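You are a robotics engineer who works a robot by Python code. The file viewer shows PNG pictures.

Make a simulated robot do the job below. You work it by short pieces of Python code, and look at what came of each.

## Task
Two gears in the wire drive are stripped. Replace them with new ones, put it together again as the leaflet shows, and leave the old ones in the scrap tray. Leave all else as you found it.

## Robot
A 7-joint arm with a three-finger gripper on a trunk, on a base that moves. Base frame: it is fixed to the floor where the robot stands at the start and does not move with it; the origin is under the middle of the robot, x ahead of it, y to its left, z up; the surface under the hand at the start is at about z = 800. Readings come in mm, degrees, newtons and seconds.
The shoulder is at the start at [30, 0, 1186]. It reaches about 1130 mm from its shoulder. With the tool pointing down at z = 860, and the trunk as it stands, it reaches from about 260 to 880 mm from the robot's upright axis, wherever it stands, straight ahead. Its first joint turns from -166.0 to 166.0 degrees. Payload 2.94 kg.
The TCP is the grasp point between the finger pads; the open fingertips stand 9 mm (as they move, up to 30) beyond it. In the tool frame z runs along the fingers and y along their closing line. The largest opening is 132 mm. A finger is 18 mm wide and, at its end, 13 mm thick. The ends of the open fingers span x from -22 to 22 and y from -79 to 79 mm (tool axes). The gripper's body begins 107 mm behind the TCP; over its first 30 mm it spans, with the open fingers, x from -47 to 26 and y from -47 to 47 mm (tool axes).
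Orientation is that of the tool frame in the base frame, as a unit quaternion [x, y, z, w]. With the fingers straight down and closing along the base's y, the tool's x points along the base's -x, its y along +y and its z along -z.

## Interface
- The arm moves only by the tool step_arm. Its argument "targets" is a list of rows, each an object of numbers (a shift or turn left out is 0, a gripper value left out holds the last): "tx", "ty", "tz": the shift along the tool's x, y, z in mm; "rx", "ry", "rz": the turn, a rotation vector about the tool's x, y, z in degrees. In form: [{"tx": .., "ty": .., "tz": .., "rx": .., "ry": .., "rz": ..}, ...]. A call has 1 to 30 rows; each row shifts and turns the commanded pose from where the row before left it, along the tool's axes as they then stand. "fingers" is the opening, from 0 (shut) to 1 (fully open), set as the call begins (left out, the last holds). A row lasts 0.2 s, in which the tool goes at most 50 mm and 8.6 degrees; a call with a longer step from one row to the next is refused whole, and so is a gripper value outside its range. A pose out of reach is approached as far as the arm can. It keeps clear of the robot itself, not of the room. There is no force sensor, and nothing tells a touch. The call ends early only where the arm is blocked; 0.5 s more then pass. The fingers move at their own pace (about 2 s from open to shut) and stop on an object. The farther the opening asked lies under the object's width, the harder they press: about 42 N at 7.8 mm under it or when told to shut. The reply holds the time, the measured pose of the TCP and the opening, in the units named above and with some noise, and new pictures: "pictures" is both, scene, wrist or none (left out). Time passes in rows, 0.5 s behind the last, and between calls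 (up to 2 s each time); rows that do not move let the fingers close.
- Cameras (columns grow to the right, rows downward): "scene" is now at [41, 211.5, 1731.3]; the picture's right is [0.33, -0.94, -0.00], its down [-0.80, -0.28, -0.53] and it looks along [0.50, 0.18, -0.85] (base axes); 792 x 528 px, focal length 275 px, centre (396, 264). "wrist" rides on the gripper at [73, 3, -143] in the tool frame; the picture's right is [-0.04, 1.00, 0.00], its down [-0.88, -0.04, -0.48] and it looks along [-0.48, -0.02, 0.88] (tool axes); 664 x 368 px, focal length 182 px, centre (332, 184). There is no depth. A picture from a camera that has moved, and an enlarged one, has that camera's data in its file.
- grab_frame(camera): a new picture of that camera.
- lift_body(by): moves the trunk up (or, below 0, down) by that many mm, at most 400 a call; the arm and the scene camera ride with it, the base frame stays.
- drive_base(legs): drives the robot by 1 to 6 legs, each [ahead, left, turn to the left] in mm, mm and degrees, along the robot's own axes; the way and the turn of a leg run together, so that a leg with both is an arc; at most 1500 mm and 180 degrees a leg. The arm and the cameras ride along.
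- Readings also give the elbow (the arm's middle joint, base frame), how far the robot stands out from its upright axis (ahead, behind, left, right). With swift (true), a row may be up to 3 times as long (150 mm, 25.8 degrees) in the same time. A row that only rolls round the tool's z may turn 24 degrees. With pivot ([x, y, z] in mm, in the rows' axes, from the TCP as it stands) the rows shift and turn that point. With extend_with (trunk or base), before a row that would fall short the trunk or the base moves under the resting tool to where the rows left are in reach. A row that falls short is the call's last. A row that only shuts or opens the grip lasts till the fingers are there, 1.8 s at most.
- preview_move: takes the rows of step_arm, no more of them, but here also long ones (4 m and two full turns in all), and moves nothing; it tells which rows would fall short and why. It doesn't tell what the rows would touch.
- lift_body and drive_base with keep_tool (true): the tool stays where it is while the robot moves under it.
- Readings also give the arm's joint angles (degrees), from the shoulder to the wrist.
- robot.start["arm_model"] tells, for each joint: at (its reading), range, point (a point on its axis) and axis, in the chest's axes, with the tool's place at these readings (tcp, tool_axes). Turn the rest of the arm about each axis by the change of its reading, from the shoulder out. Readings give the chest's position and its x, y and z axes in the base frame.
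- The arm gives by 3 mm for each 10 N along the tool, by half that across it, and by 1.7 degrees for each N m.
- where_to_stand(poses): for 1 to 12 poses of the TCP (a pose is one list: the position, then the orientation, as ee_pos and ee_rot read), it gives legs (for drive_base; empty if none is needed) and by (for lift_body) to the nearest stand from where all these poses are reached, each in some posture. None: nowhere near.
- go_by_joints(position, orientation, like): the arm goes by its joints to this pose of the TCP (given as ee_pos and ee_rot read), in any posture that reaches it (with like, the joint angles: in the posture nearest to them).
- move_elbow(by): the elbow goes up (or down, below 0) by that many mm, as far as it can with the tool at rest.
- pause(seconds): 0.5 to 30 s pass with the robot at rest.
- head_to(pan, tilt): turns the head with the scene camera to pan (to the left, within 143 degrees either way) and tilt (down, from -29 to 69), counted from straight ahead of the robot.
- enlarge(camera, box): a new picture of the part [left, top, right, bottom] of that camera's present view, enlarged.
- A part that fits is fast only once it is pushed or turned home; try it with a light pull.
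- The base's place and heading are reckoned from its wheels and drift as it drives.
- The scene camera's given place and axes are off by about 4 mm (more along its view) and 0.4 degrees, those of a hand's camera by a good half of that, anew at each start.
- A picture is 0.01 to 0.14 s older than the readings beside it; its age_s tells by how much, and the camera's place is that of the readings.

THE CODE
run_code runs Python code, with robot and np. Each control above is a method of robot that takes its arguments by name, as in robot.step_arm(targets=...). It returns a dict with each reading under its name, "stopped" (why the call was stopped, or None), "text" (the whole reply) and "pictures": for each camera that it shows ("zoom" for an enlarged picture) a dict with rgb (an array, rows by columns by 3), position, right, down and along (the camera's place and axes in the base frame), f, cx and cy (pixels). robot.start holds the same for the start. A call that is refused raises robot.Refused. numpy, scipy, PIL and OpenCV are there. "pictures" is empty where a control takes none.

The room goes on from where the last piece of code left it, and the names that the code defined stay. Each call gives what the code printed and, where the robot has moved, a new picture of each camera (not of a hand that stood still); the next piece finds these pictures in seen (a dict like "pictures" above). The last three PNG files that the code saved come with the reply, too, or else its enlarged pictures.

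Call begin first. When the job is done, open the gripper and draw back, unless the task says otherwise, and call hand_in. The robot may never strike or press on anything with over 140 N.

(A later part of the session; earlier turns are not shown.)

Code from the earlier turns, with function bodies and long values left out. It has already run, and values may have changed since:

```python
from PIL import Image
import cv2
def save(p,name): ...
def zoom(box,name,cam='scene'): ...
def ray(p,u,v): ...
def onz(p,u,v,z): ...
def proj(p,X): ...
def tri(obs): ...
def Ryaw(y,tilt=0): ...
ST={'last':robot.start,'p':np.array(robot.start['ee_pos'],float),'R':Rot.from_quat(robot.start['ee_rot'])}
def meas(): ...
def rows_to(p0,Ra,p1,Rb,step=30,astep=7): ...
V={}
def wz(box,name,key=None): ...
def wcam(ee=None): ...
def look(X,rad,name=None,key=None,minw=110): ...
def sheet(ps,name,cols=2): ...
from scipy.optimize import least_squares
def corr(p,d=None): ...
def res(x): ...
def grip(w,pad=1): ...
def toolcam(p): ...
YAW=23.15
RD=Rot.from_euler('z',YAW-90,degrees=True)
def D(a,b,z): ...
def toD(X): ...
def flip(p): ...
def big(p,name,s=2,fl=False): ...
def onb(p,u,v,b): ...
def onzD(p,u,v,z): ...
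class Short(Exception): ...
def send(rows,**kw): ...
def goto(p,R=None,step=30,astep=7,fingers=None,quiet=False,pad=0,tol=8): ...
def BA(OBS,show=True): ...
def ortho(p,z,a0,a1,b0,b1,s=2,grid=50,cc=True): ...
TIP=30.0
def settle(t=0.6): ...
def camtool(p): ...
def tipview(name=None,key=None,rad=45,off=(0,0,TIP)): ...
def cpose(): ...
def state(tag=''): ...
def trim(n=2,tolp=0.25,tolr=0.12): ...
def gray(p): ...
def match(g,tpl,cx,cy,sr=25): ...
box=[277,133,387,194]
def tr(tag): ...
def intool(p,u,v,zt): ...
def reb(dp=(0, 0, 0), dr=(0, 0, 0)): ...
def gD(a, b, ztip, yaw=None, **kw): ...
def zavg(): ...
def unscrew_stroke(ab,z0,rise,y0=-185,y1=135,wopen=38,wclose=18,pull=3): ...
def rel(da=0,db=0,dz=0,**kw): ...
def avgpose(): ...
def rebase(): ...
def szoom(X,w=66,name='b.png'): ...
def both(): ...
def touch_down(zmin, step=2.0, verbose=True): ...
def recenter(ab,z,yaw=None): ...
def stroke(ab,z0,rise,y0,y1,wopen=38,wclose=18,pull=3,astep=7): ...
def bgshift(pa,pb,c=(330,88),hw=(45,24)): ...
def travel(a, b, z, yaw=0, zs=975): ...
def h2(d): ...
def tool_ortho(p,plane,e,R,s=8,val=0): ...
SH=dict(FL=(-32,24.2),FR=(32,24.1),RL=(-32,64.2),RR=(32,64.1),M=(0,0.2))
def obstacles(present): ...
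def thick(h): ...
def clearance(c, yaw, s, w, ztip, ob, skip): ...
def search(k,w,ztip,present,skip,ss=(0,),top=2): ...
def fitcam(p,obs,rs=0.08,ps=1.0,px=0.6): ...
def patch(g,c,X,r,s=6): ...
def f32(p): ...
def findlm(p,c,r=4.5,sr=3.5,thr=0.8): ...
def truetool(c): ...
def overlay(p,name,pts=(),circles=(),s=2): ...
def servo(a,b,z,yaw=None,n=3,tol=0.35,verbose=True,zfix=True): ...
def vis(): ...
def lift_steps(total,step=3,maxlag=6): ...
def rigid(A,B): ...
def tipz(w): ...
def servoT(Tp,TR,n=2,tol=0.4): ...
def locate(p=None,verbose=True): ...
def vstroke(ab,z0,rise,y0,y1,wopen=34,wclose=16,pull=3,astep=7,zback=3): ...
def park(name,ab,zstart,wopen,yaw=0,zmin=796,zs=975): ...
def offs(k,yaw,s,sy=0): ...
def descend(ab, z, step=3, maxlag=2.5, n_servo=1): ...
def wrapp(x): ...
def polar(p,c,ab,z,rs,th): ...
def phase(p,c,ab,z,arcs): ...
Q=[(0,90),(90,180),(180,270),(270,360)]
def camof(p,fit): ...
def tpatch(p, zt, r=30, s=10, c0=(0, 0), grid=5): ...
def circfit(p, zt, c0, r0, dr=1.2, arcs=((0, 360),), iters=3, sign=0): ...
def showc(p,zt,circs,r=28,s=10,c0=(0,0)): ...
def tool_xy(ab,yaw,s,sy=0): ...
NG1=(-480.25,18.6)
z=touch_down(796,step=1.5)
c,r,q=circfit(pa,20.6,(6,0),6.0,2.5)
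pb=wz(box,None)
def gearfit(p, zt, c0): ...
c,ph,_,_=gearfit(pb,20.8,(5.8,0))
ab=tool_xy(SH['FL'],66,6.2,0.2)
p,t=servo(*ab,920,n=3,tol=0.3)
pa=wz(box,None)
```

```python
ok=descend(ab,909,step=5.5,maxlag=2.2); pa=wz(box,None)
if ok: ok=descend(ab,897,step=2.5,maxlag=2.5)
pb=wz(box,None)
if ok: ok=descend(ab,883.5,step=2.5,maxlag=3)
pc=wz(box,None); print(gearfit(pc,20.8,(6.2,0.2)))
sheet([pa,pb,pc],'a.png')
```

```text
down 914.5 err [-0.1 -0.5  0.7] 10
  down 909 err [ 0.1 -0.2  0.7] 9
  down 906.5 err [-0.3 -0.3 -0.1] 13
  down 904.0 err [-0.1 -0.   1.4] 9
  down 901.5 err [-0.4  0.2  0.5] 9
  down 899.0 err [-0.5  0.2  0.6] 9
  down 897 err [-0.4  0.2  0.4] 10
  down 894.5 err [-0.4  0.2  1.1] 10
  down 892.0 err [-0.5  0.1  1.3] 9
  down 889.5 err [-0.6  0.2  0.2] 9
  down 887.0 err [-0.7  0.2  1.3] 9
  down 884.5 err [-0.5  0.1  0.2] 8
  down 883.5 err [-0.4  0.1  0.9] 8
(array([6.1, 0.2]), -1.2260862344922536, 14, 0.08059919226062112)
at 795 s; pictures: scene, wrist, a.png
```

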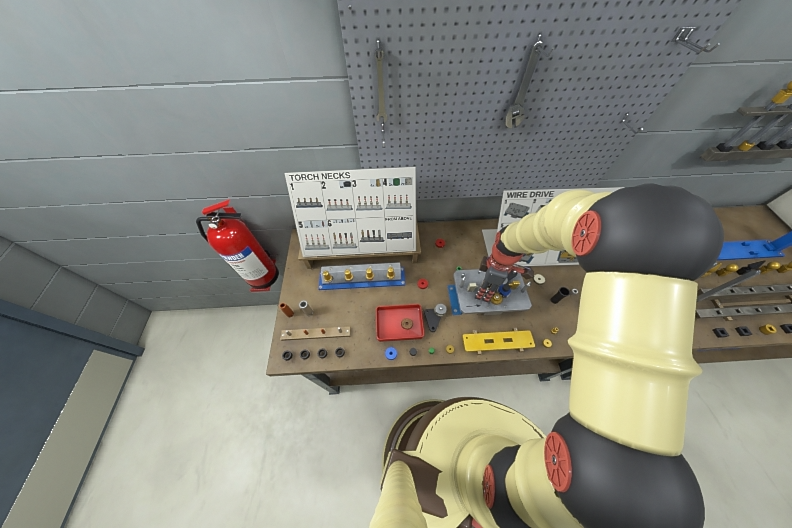

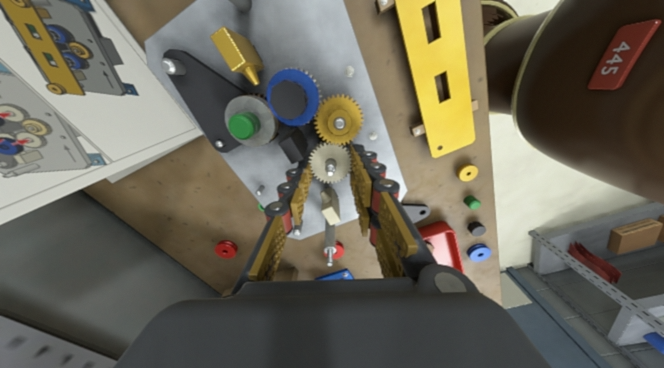

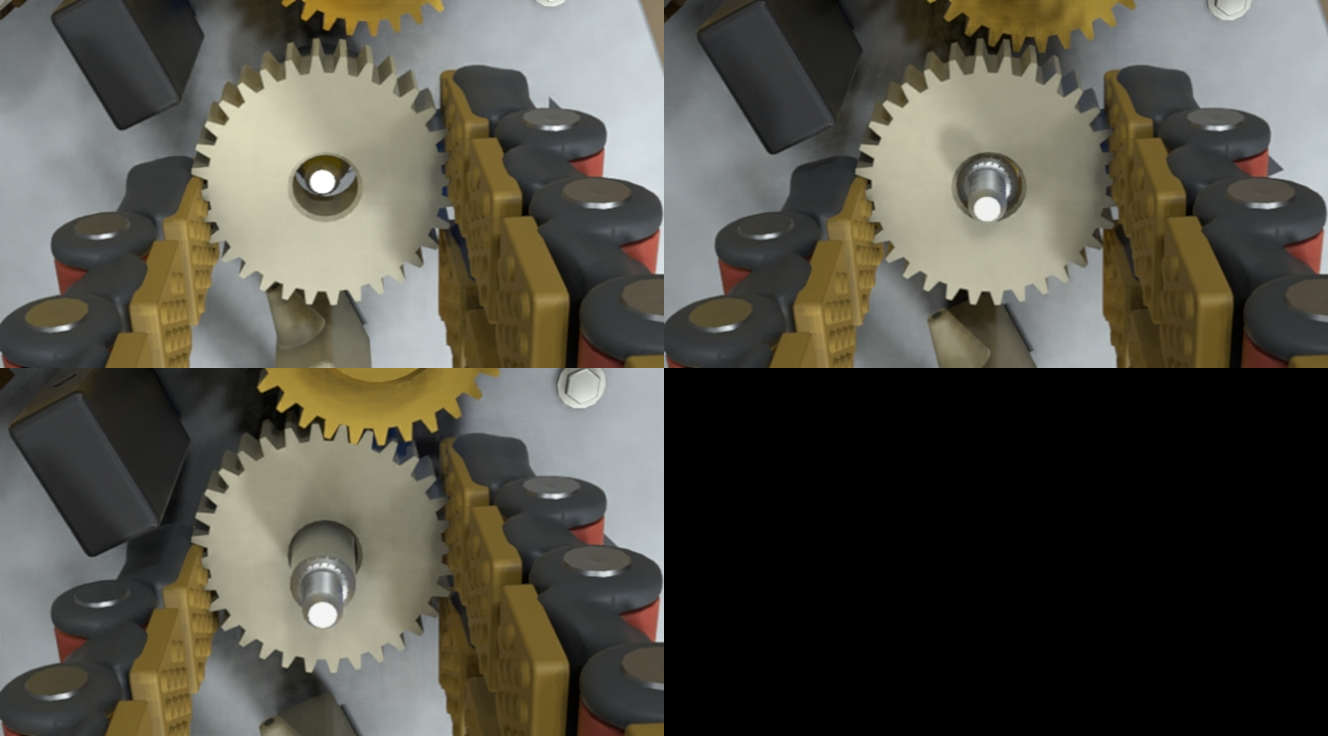

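```python
rel(dz=-2); t,_=vis(); print(t); rel(dz=2.5); grip(46); settle(); t,_=vis(); print(t); pa=wz(box,None)
rel(dz=12,step=4); rel(dz=25,step=8); settle()
p,e,R=locate(); pz=look(D(-20,20,895),40,None,'gFLnew'); pz['fit']=camof(pz,p['fit'])
overlay(pz,'b.png',circles=[(*SH['FL'],894,21.25),(*SH['FL'],894,6),(0,0.2,894.5,21.25)]); save(pa,'a.png')
print(phase(pz,pz['fit'],SH['FL'],894,Q))
```

```text
[-37.8  27.  883.7]
[-37.4  26.1 884.7]
locate 9 / 13 rms 0.68 tip [-37.38  26.32 920.05] -cmd [ 0.2  -0.58 -0.95] rot [-0.12  0.23  0.08]
[(-1.2, 14.8), (-1.41, 14.7), (-1.57, 13.0), (-1.18, 13.8)]
at 800 s; pictures: scene, wrist, b.png, a.png
```

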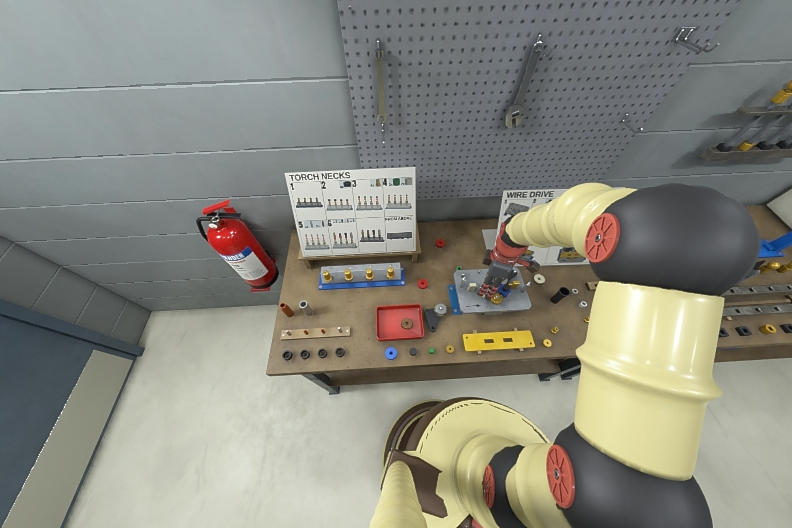

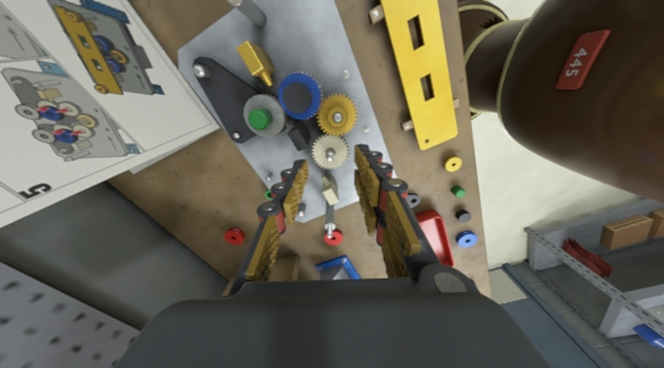

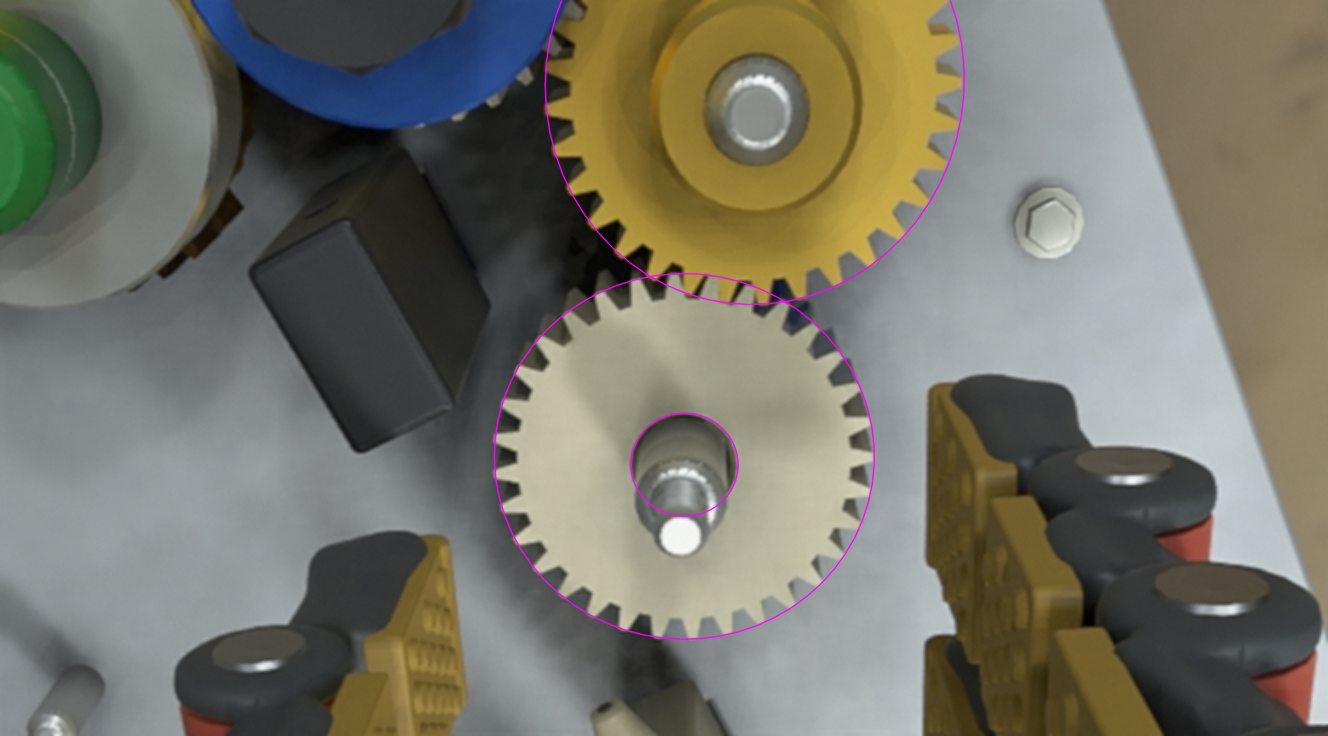

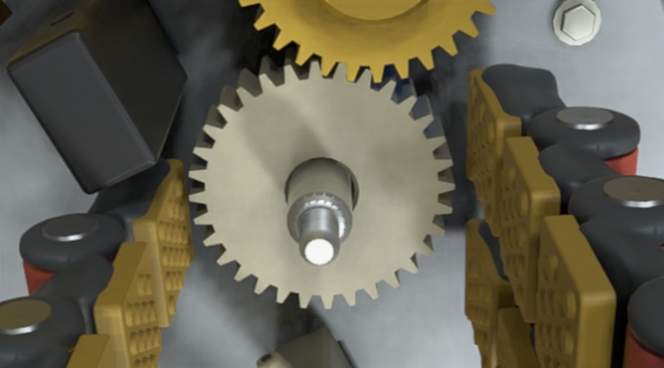

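```python
rel(dz=20); rebase(); grip(26)
gD(*SH['RR'],945,-44,quiet=True); settle(); servo(*SH['RR'],945,n=1); gD(*SH['RR'],928,quiet=True,step=8); servo(*SH['RR'],928,n=1)
ok=descend(SH['RR'],909,step=7); assert ok
grip(20)
bw2=[252,125,412,214]
pa=wz(bw2,None)
print(grip(12)); settle(); t0,_=vis(); pb=wz(bw2,None); print(t0); qa=szoom(D(60,85,895),22,None)
rel(dz=4,step=2); settle(); t1,_=vis(); pc=wz(bw2,None); print(t1); qb=szoom(D(60,85,895),22,None)
sheet([pa,pb,pc],'a.png'); sheet([qa,qb],'b.png')
```

```text
servo 11 err [ 1.16 -1.19  0.16] rot [ 0.31  0.26 -0.06]
servo 12 err [0.02 0.69 0.14] rot [-0.31 -0.02 -0.03]
servo 9 err [-0.81  0.25  0.13] rot [-0.35 -0.12 -0.1 ]
servo 10 err [ 0.55 -0.12  0.2 ] rot [-0.28 -0.01 -0.07]
  down 921.0 err [ 0.6  0.4 -0.4] 10
  down 914.0 err [ 0.5 -0.1 -0.2] 8
  down 909 err [0.4 0.4 0.3] 8
16.9
[ 32.9  63.9 908. ]
[ 32.8  63.9 911.5]
at 815 s; pictures: scene, wrist, a.png, b.png
```

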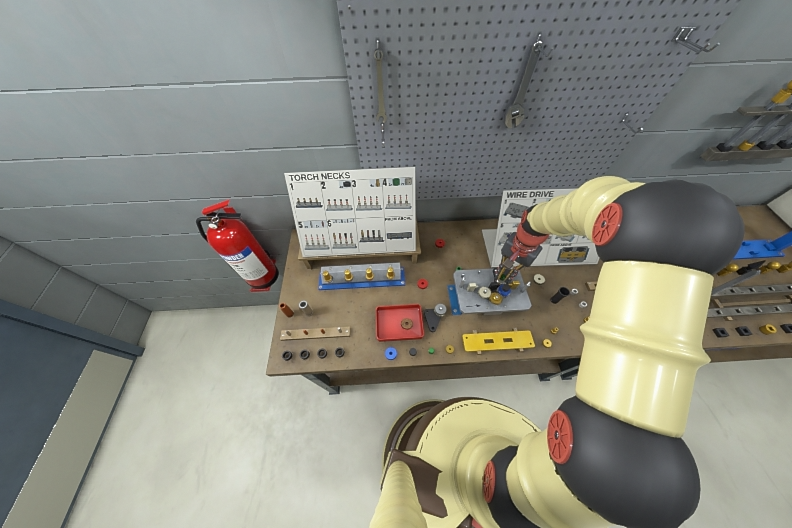

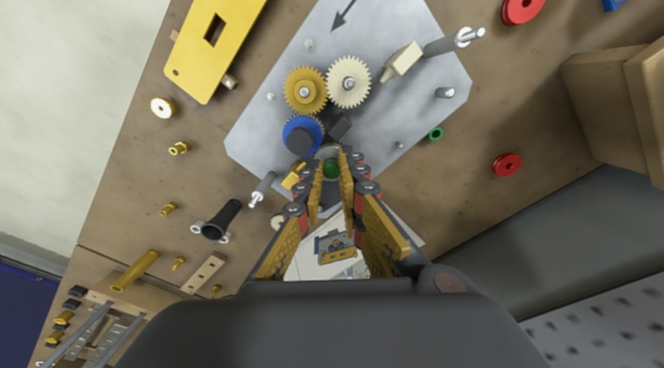

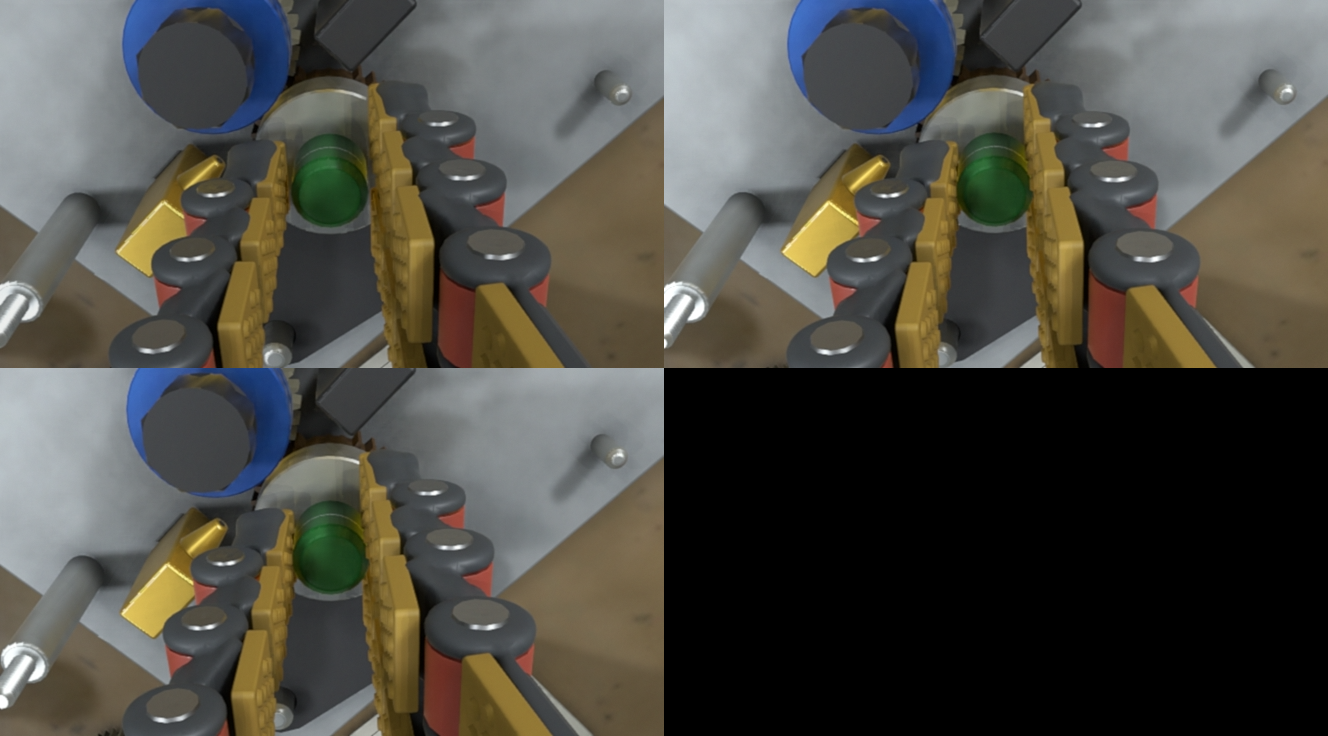

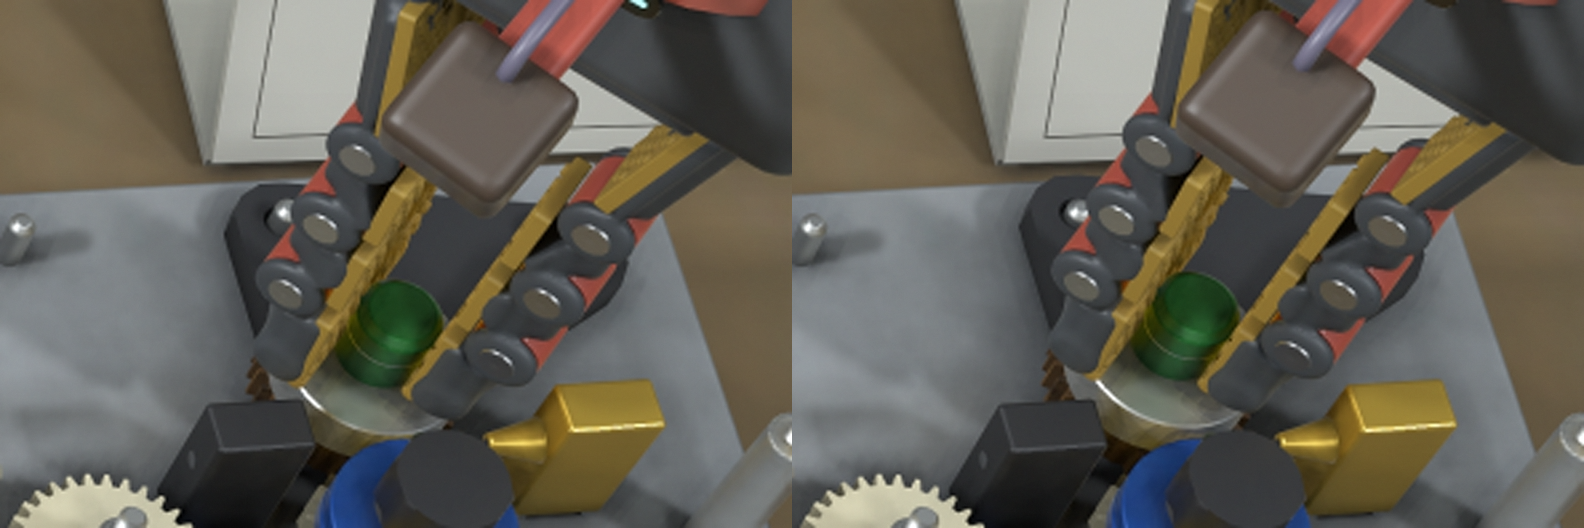

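```python
rel(dz=-4.5,step=2); grip(20); settle()
rebase(); servo(*SH['RR'],906.5,n=1)
zs=[]
for zc in (905,903.5,902,900.5):
    gD(*SH['RR'],zc,quiet=True); t,_=vis(); print(zc,t); zs.append(t[2])
    if t[2]-zc>1.6: break
print(grip(13)); settle(); t0,_=vis(); print(t0)
pa=wz(bw2,None); qa=szoom(D(45,75,905),22,None)
sheet([pa],'a.png',1); save(qa,'b.png')
```

```text
servo 10 err [-0.21 -0.24  1.66] rot [ 0.02  0.04 -0.12]
servo 10 err [0.56 0.07 0.73] rot [ 0.05  0.16 -0.12]
905 [ 31.9  64.5 905.4]
903.5 [ 32.4  63.9 904.4]
902 [ 32.2  64.1 904.5]
16.8
[ 32.2  64.5 904. ]
at 821 s; pictures: scene, wrist, a.png, b.png
```

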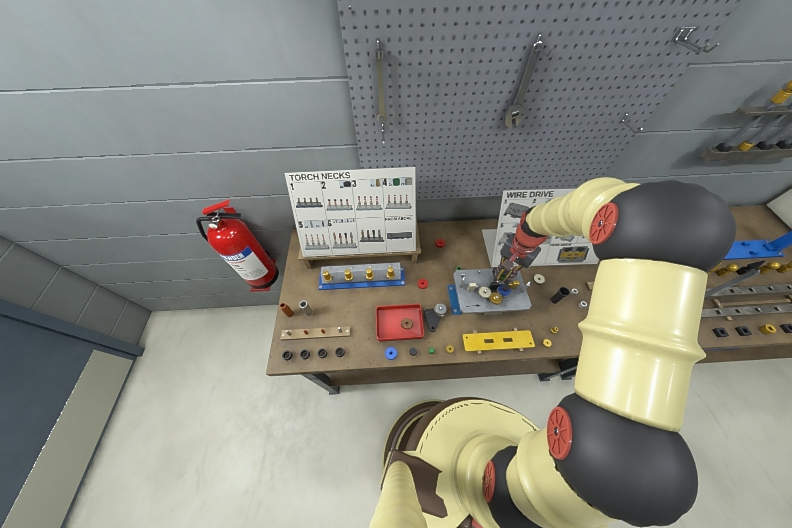

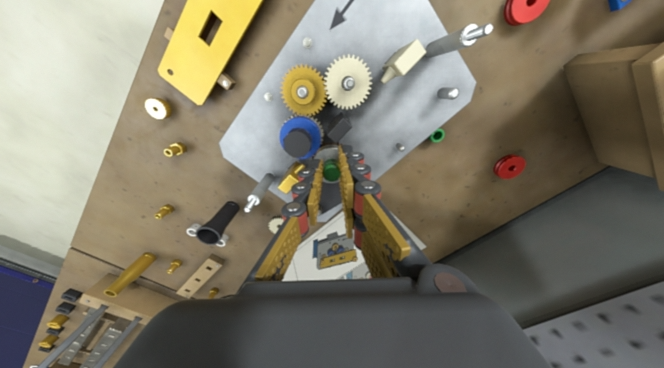

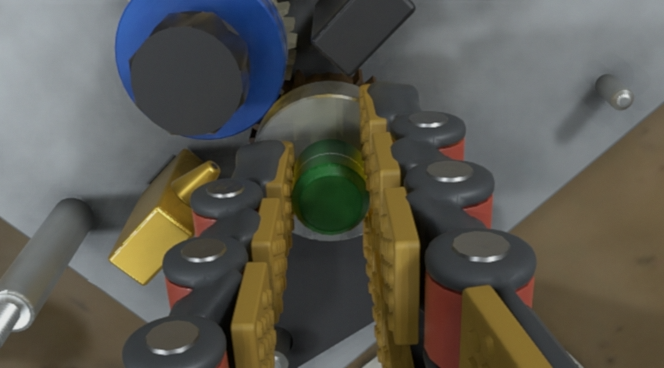

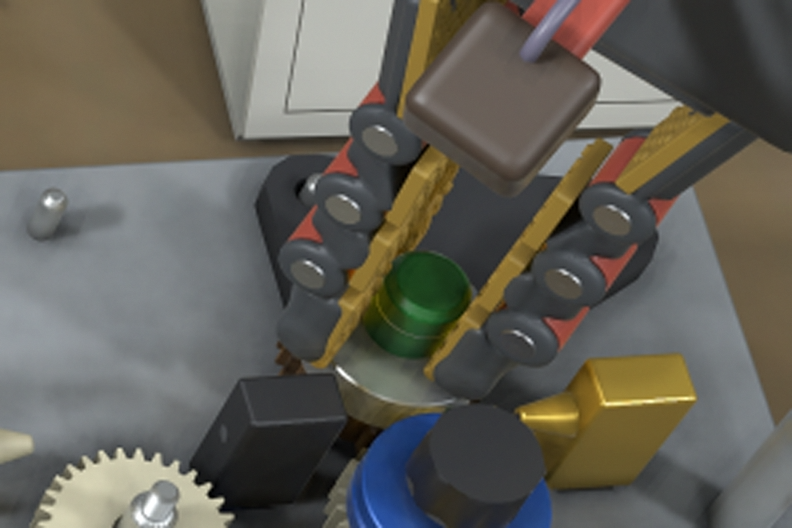

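```python
PZ=19.5
def lever(th,zp,ab=(32.2,64.3),yaw=-44):
    R=Ryaw(YAW+yaw,th); goto(D(*ab,zp)-R.apply([0,0,PZ]),R,quiet=True,astep=2,step=10); settle(0.5)
    p,e,Rm=locate(verbose=False); print(th,'pinch',toD(e+Rm.apply([0,0,PZ])),'rot err',np.degrees((Rm*R.inv()).as_rotvec()),len(p['lm']),'w',ST['last']['width'])
    return wz(bw2,None),szoom(D(45,75,905),22,None)
out=[lever(th,912.5+rz) for th,rz in[(4,0.2),(8,0.9),(12,1.8)]]
sheet([pa]+[o[0] for o in out],'a.png'); sheet([qa]+[o[1] for o in out],'b.png')
```

```text
4 pinch [ 32.4  65.3 915.2] rot err [-0.3 -0.   0.2] 9 w 16.8
8 pinch [ 32.7  65.6 916.4] rot err [-0.  -0.2  0.2] 10 w 16.8
12 pinch [ 33.   65.8 917.3] rot err [-0.2 -0.1  0.3] 10 w 16.8
at 825 s; pictures: scene, wrist, a.png, b.png
```

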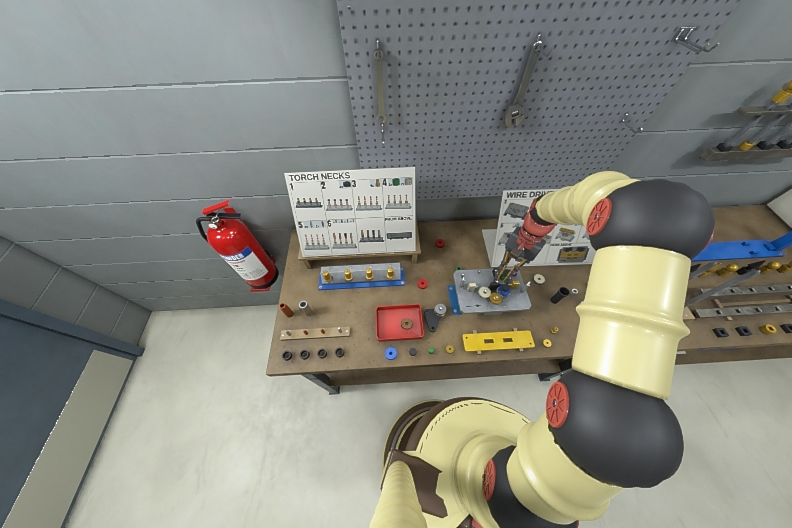

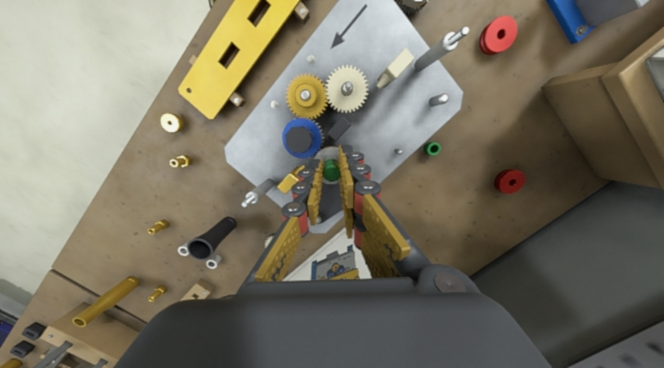

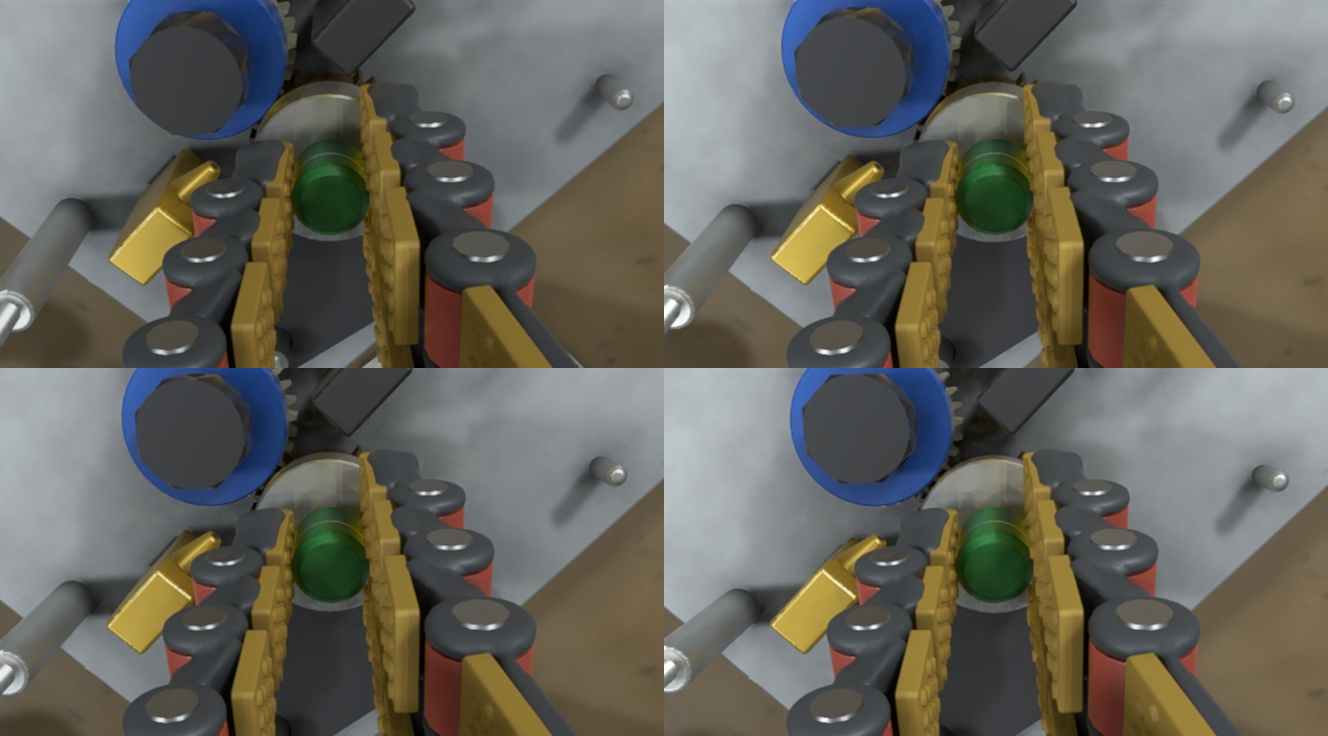

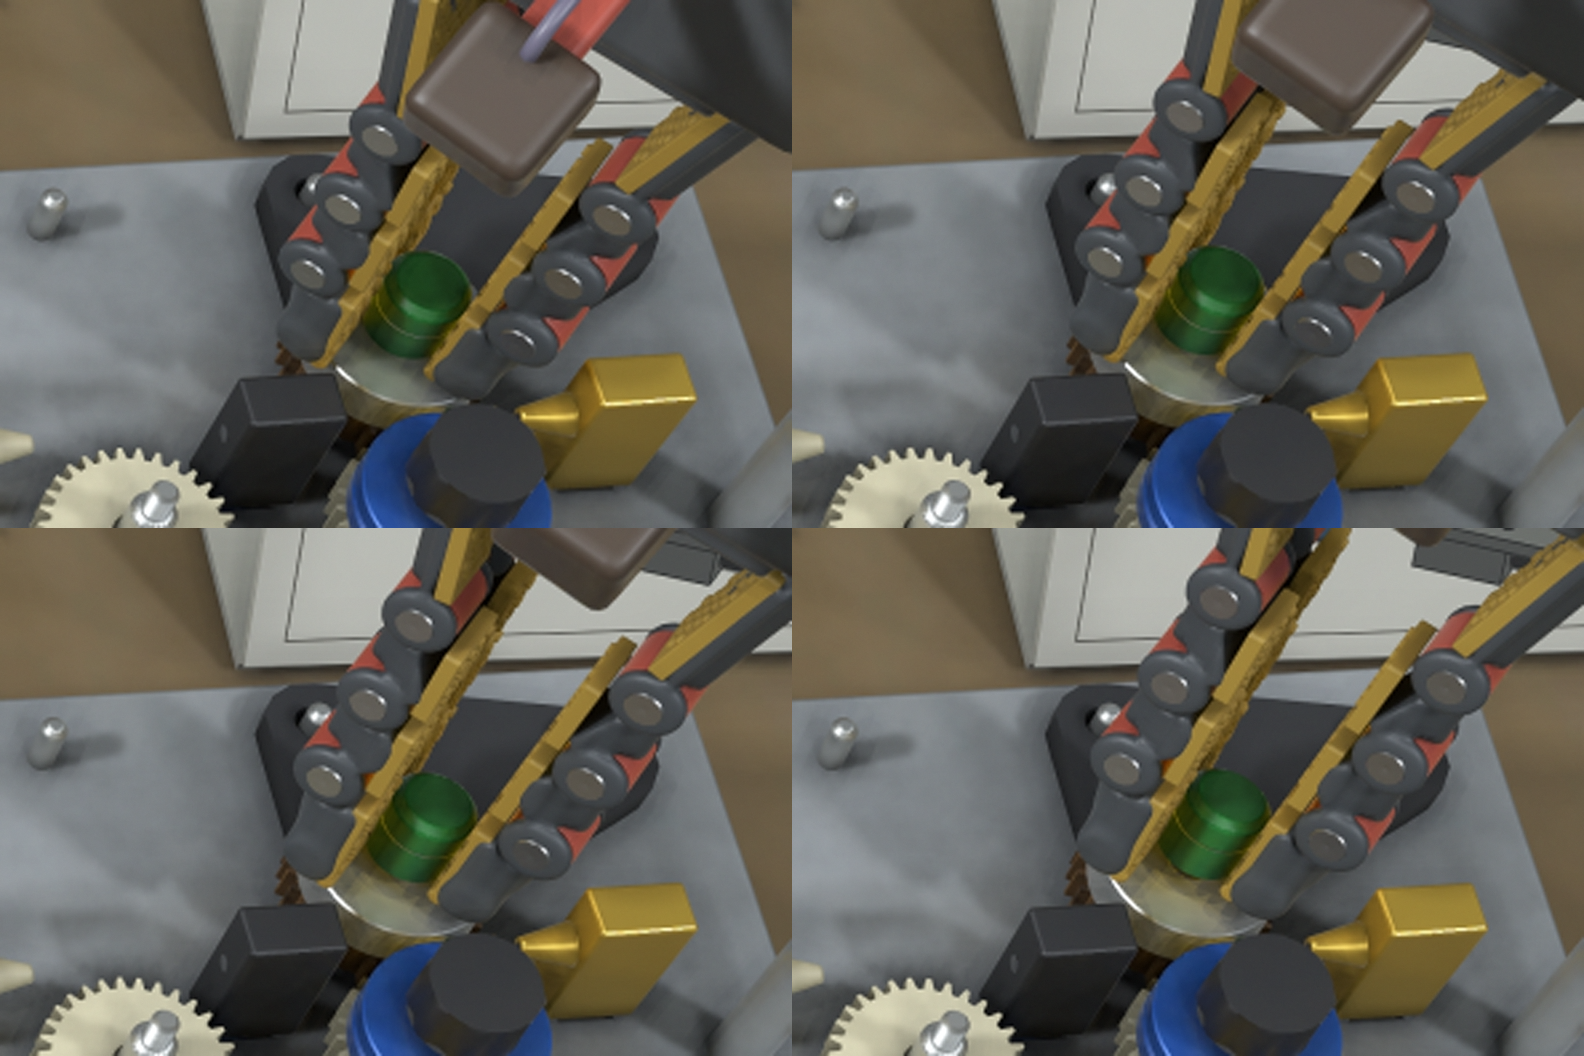

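```python
out=[lever(16,912.5+3.0)]
out+=[lever(16,918.7,ab=(32.6,65))]
out+=[lever(8,919,ab=(32.4,64.6))]
out+=[lever(0,919.5,ab=(32.3,64.4))]
out+=[lever(0,922.5,ab=(32.3,64.4))]
out+=[lever(0,925,ab=(32.3,64.4))]
sheet([o[0] for o in out],'a.png'); sheet([o[1] for o in out],'b.png')
```

```text
16 pinch [ 33.   66.4 919.2] rot err [-0.2 -0.1  0.4] 9 w 16.8
16 pinch [ 33.   66.2 919.7] rot err [-0.2  0.1  0.4] 8 w 16.8
8 pinch [ 32.7  65.  919. ] rot err [-0.   0.4  0.3] 10 w 16.8
0 pinch [ 32.9  64.8 919.7] rot err [-0.1  0.2  0.1] 8 w 16.8
0 pinch [ 32.2  65.4 922.5] rot err [-0.1  0.1  0.1] 9 w 16.8
0 pinch [ 32.2  65.  925.3] rot err [-0.1  0.2  0.1] 9 w 16.8
at 834 s; pictures: scene, wrist, a.png, b.png
```

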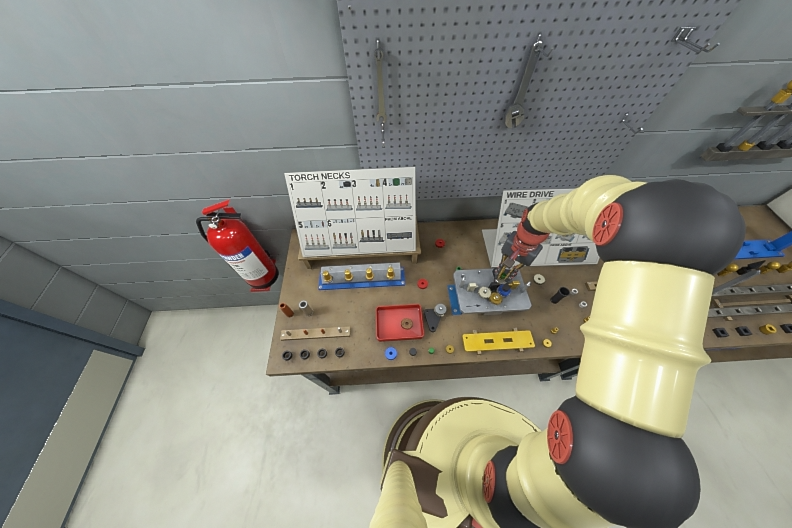

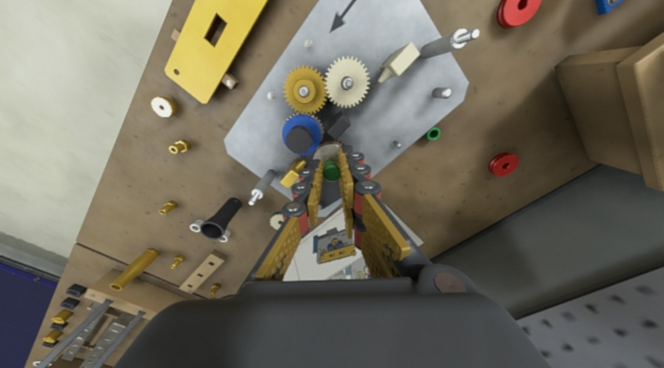

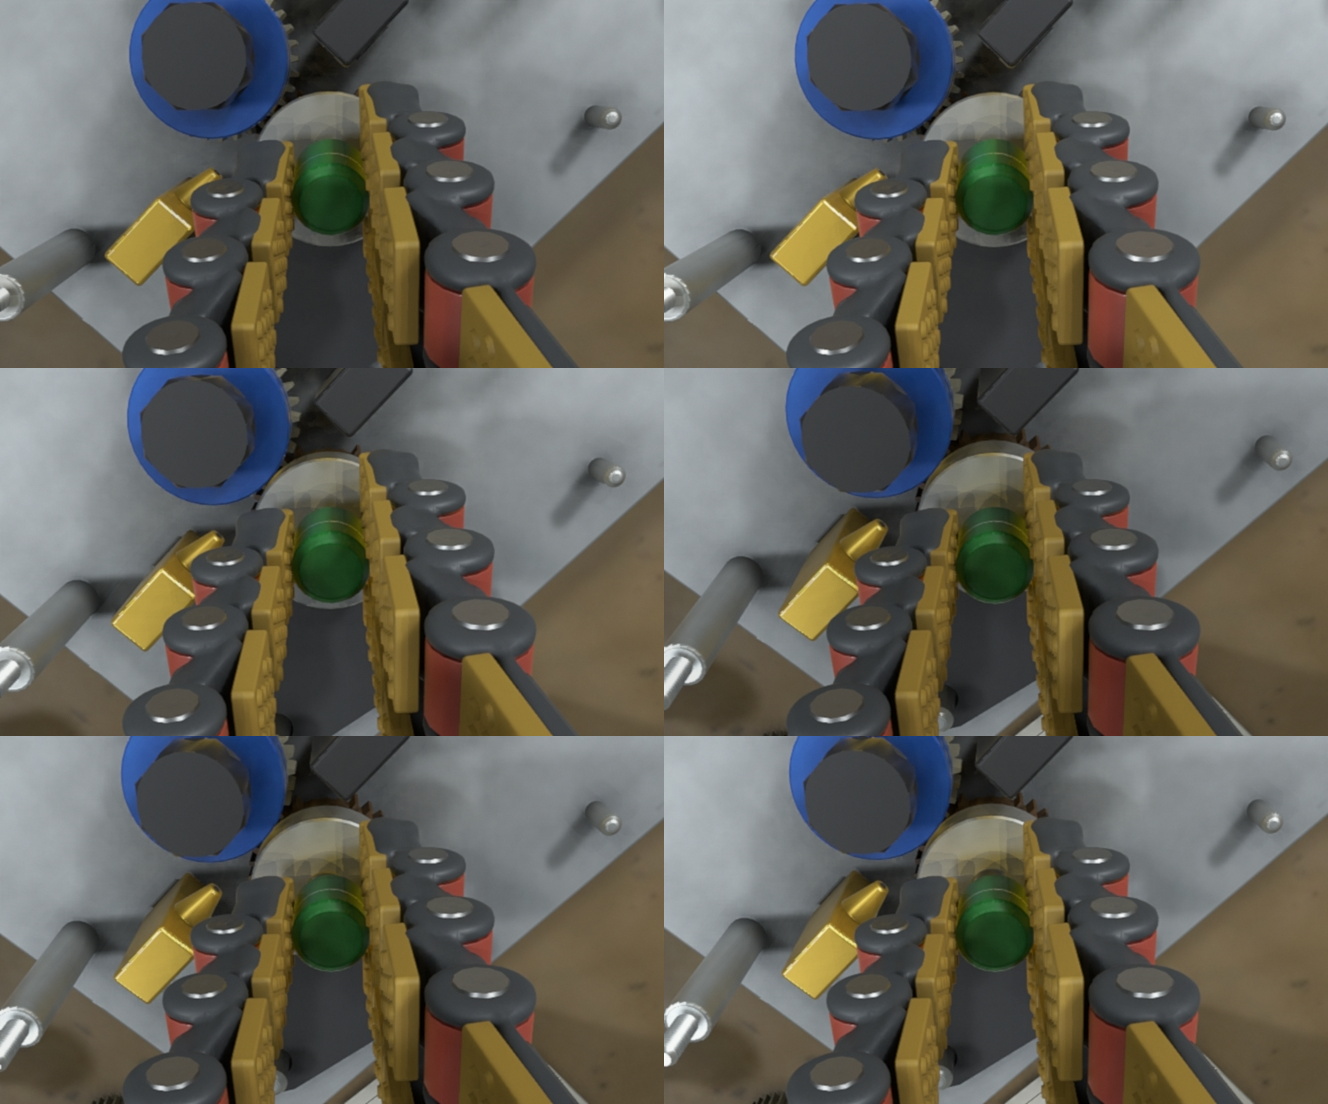

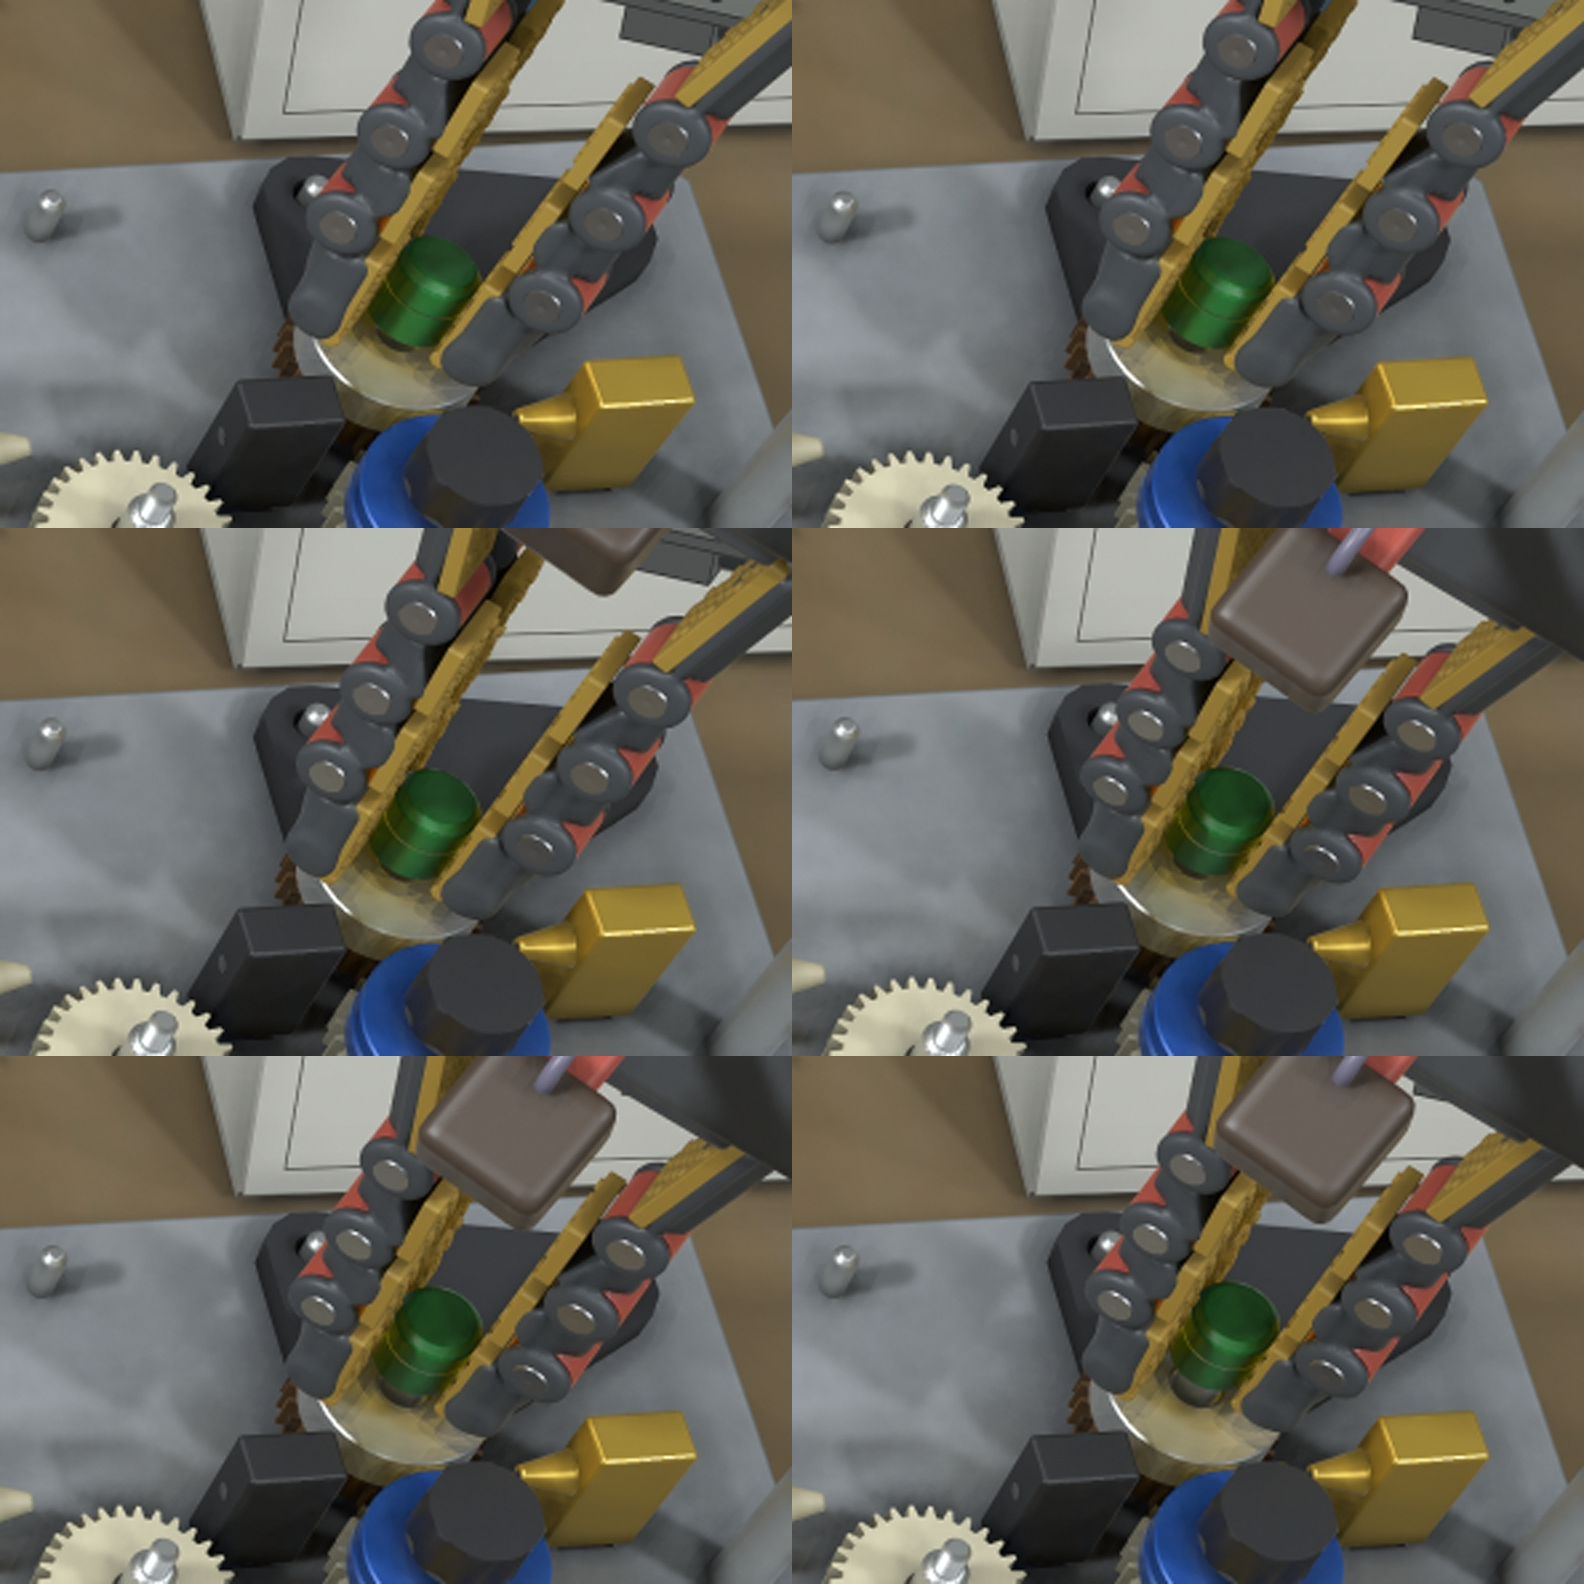

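```python
V['cRRheld']=wz(box,None)
rel(dz=25,step=8); ST['yaw']=-44
ps=park('cRR',(238,-140),806,28,zmin=792); sheet(ps,'a.png')
G=['gFL','gFR','gRR','gM'];RO=['rFR','rRR'];CA=['cFR']
ob=obstacles(G+RO+CA)
for part,w,z in(('rRR',44,896.5),('gRR',45,885)):
  for s_ in (-7,-6,-5,-3,0,3,5,6,7):
    L=sorted([(round(float((c:=clearance(SH['RR'],y,s_,w,z,ob,[part,'rRR','shaftRR','shaftRL','collarRL','collarRR']))[0]),1),y,c[1]) for y in range(-180,180,1)],reverse=True)[:1]; print(part,s_,L)
```

```text
contact 798.8452994763318
 tip [ 237.11 -139.97  800.71] -cmd [-0.89  0.03  0.51] roterr [-0.   -0.2  -0.21] | read-cmd [ 0.07 -1.3  -0.1 ] w 28.1
rRR -7 [(4.1, -169, 'rguide')]
rRR -6 [(3.1, -169, 'rguide')]
rRR -5 [(2.1, -169, 'rguide')]
rRR -3 [(0.1, -169, 'rguide')]
rRR 0 [(-2.9, -14, 'cguide')]
rRR 3 [(-0.9, -12, 'cguide')]
rRR 5 [(1.1, -12, 'cguide')]
rRR 6 [(2.0, -12, 'cguide')]
rRR 7 [(3.0, -12, 'cguide')]
gRR -7 [(3.5, -170, 'rguide')]
gRR -6 [(2.5, -170, 'rguide')]
gRR -5 [(1.5, -170, 'rguide')]
gRR -3 [(-0.5, -170, 'rguide')]
gRR 0 [(-3.5, -170, 'rguide')]
gRR 3 [(-1.2, -11, 'cguide')]
gRR 5 [(0.7, -11, 'cguide')]
gRR 6 [(1.7, -11, 'cguide')]
gRR 7 [(2.7, -11, 'cguide')]
at 847 s; pictures: scene, wrist, a.png
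```

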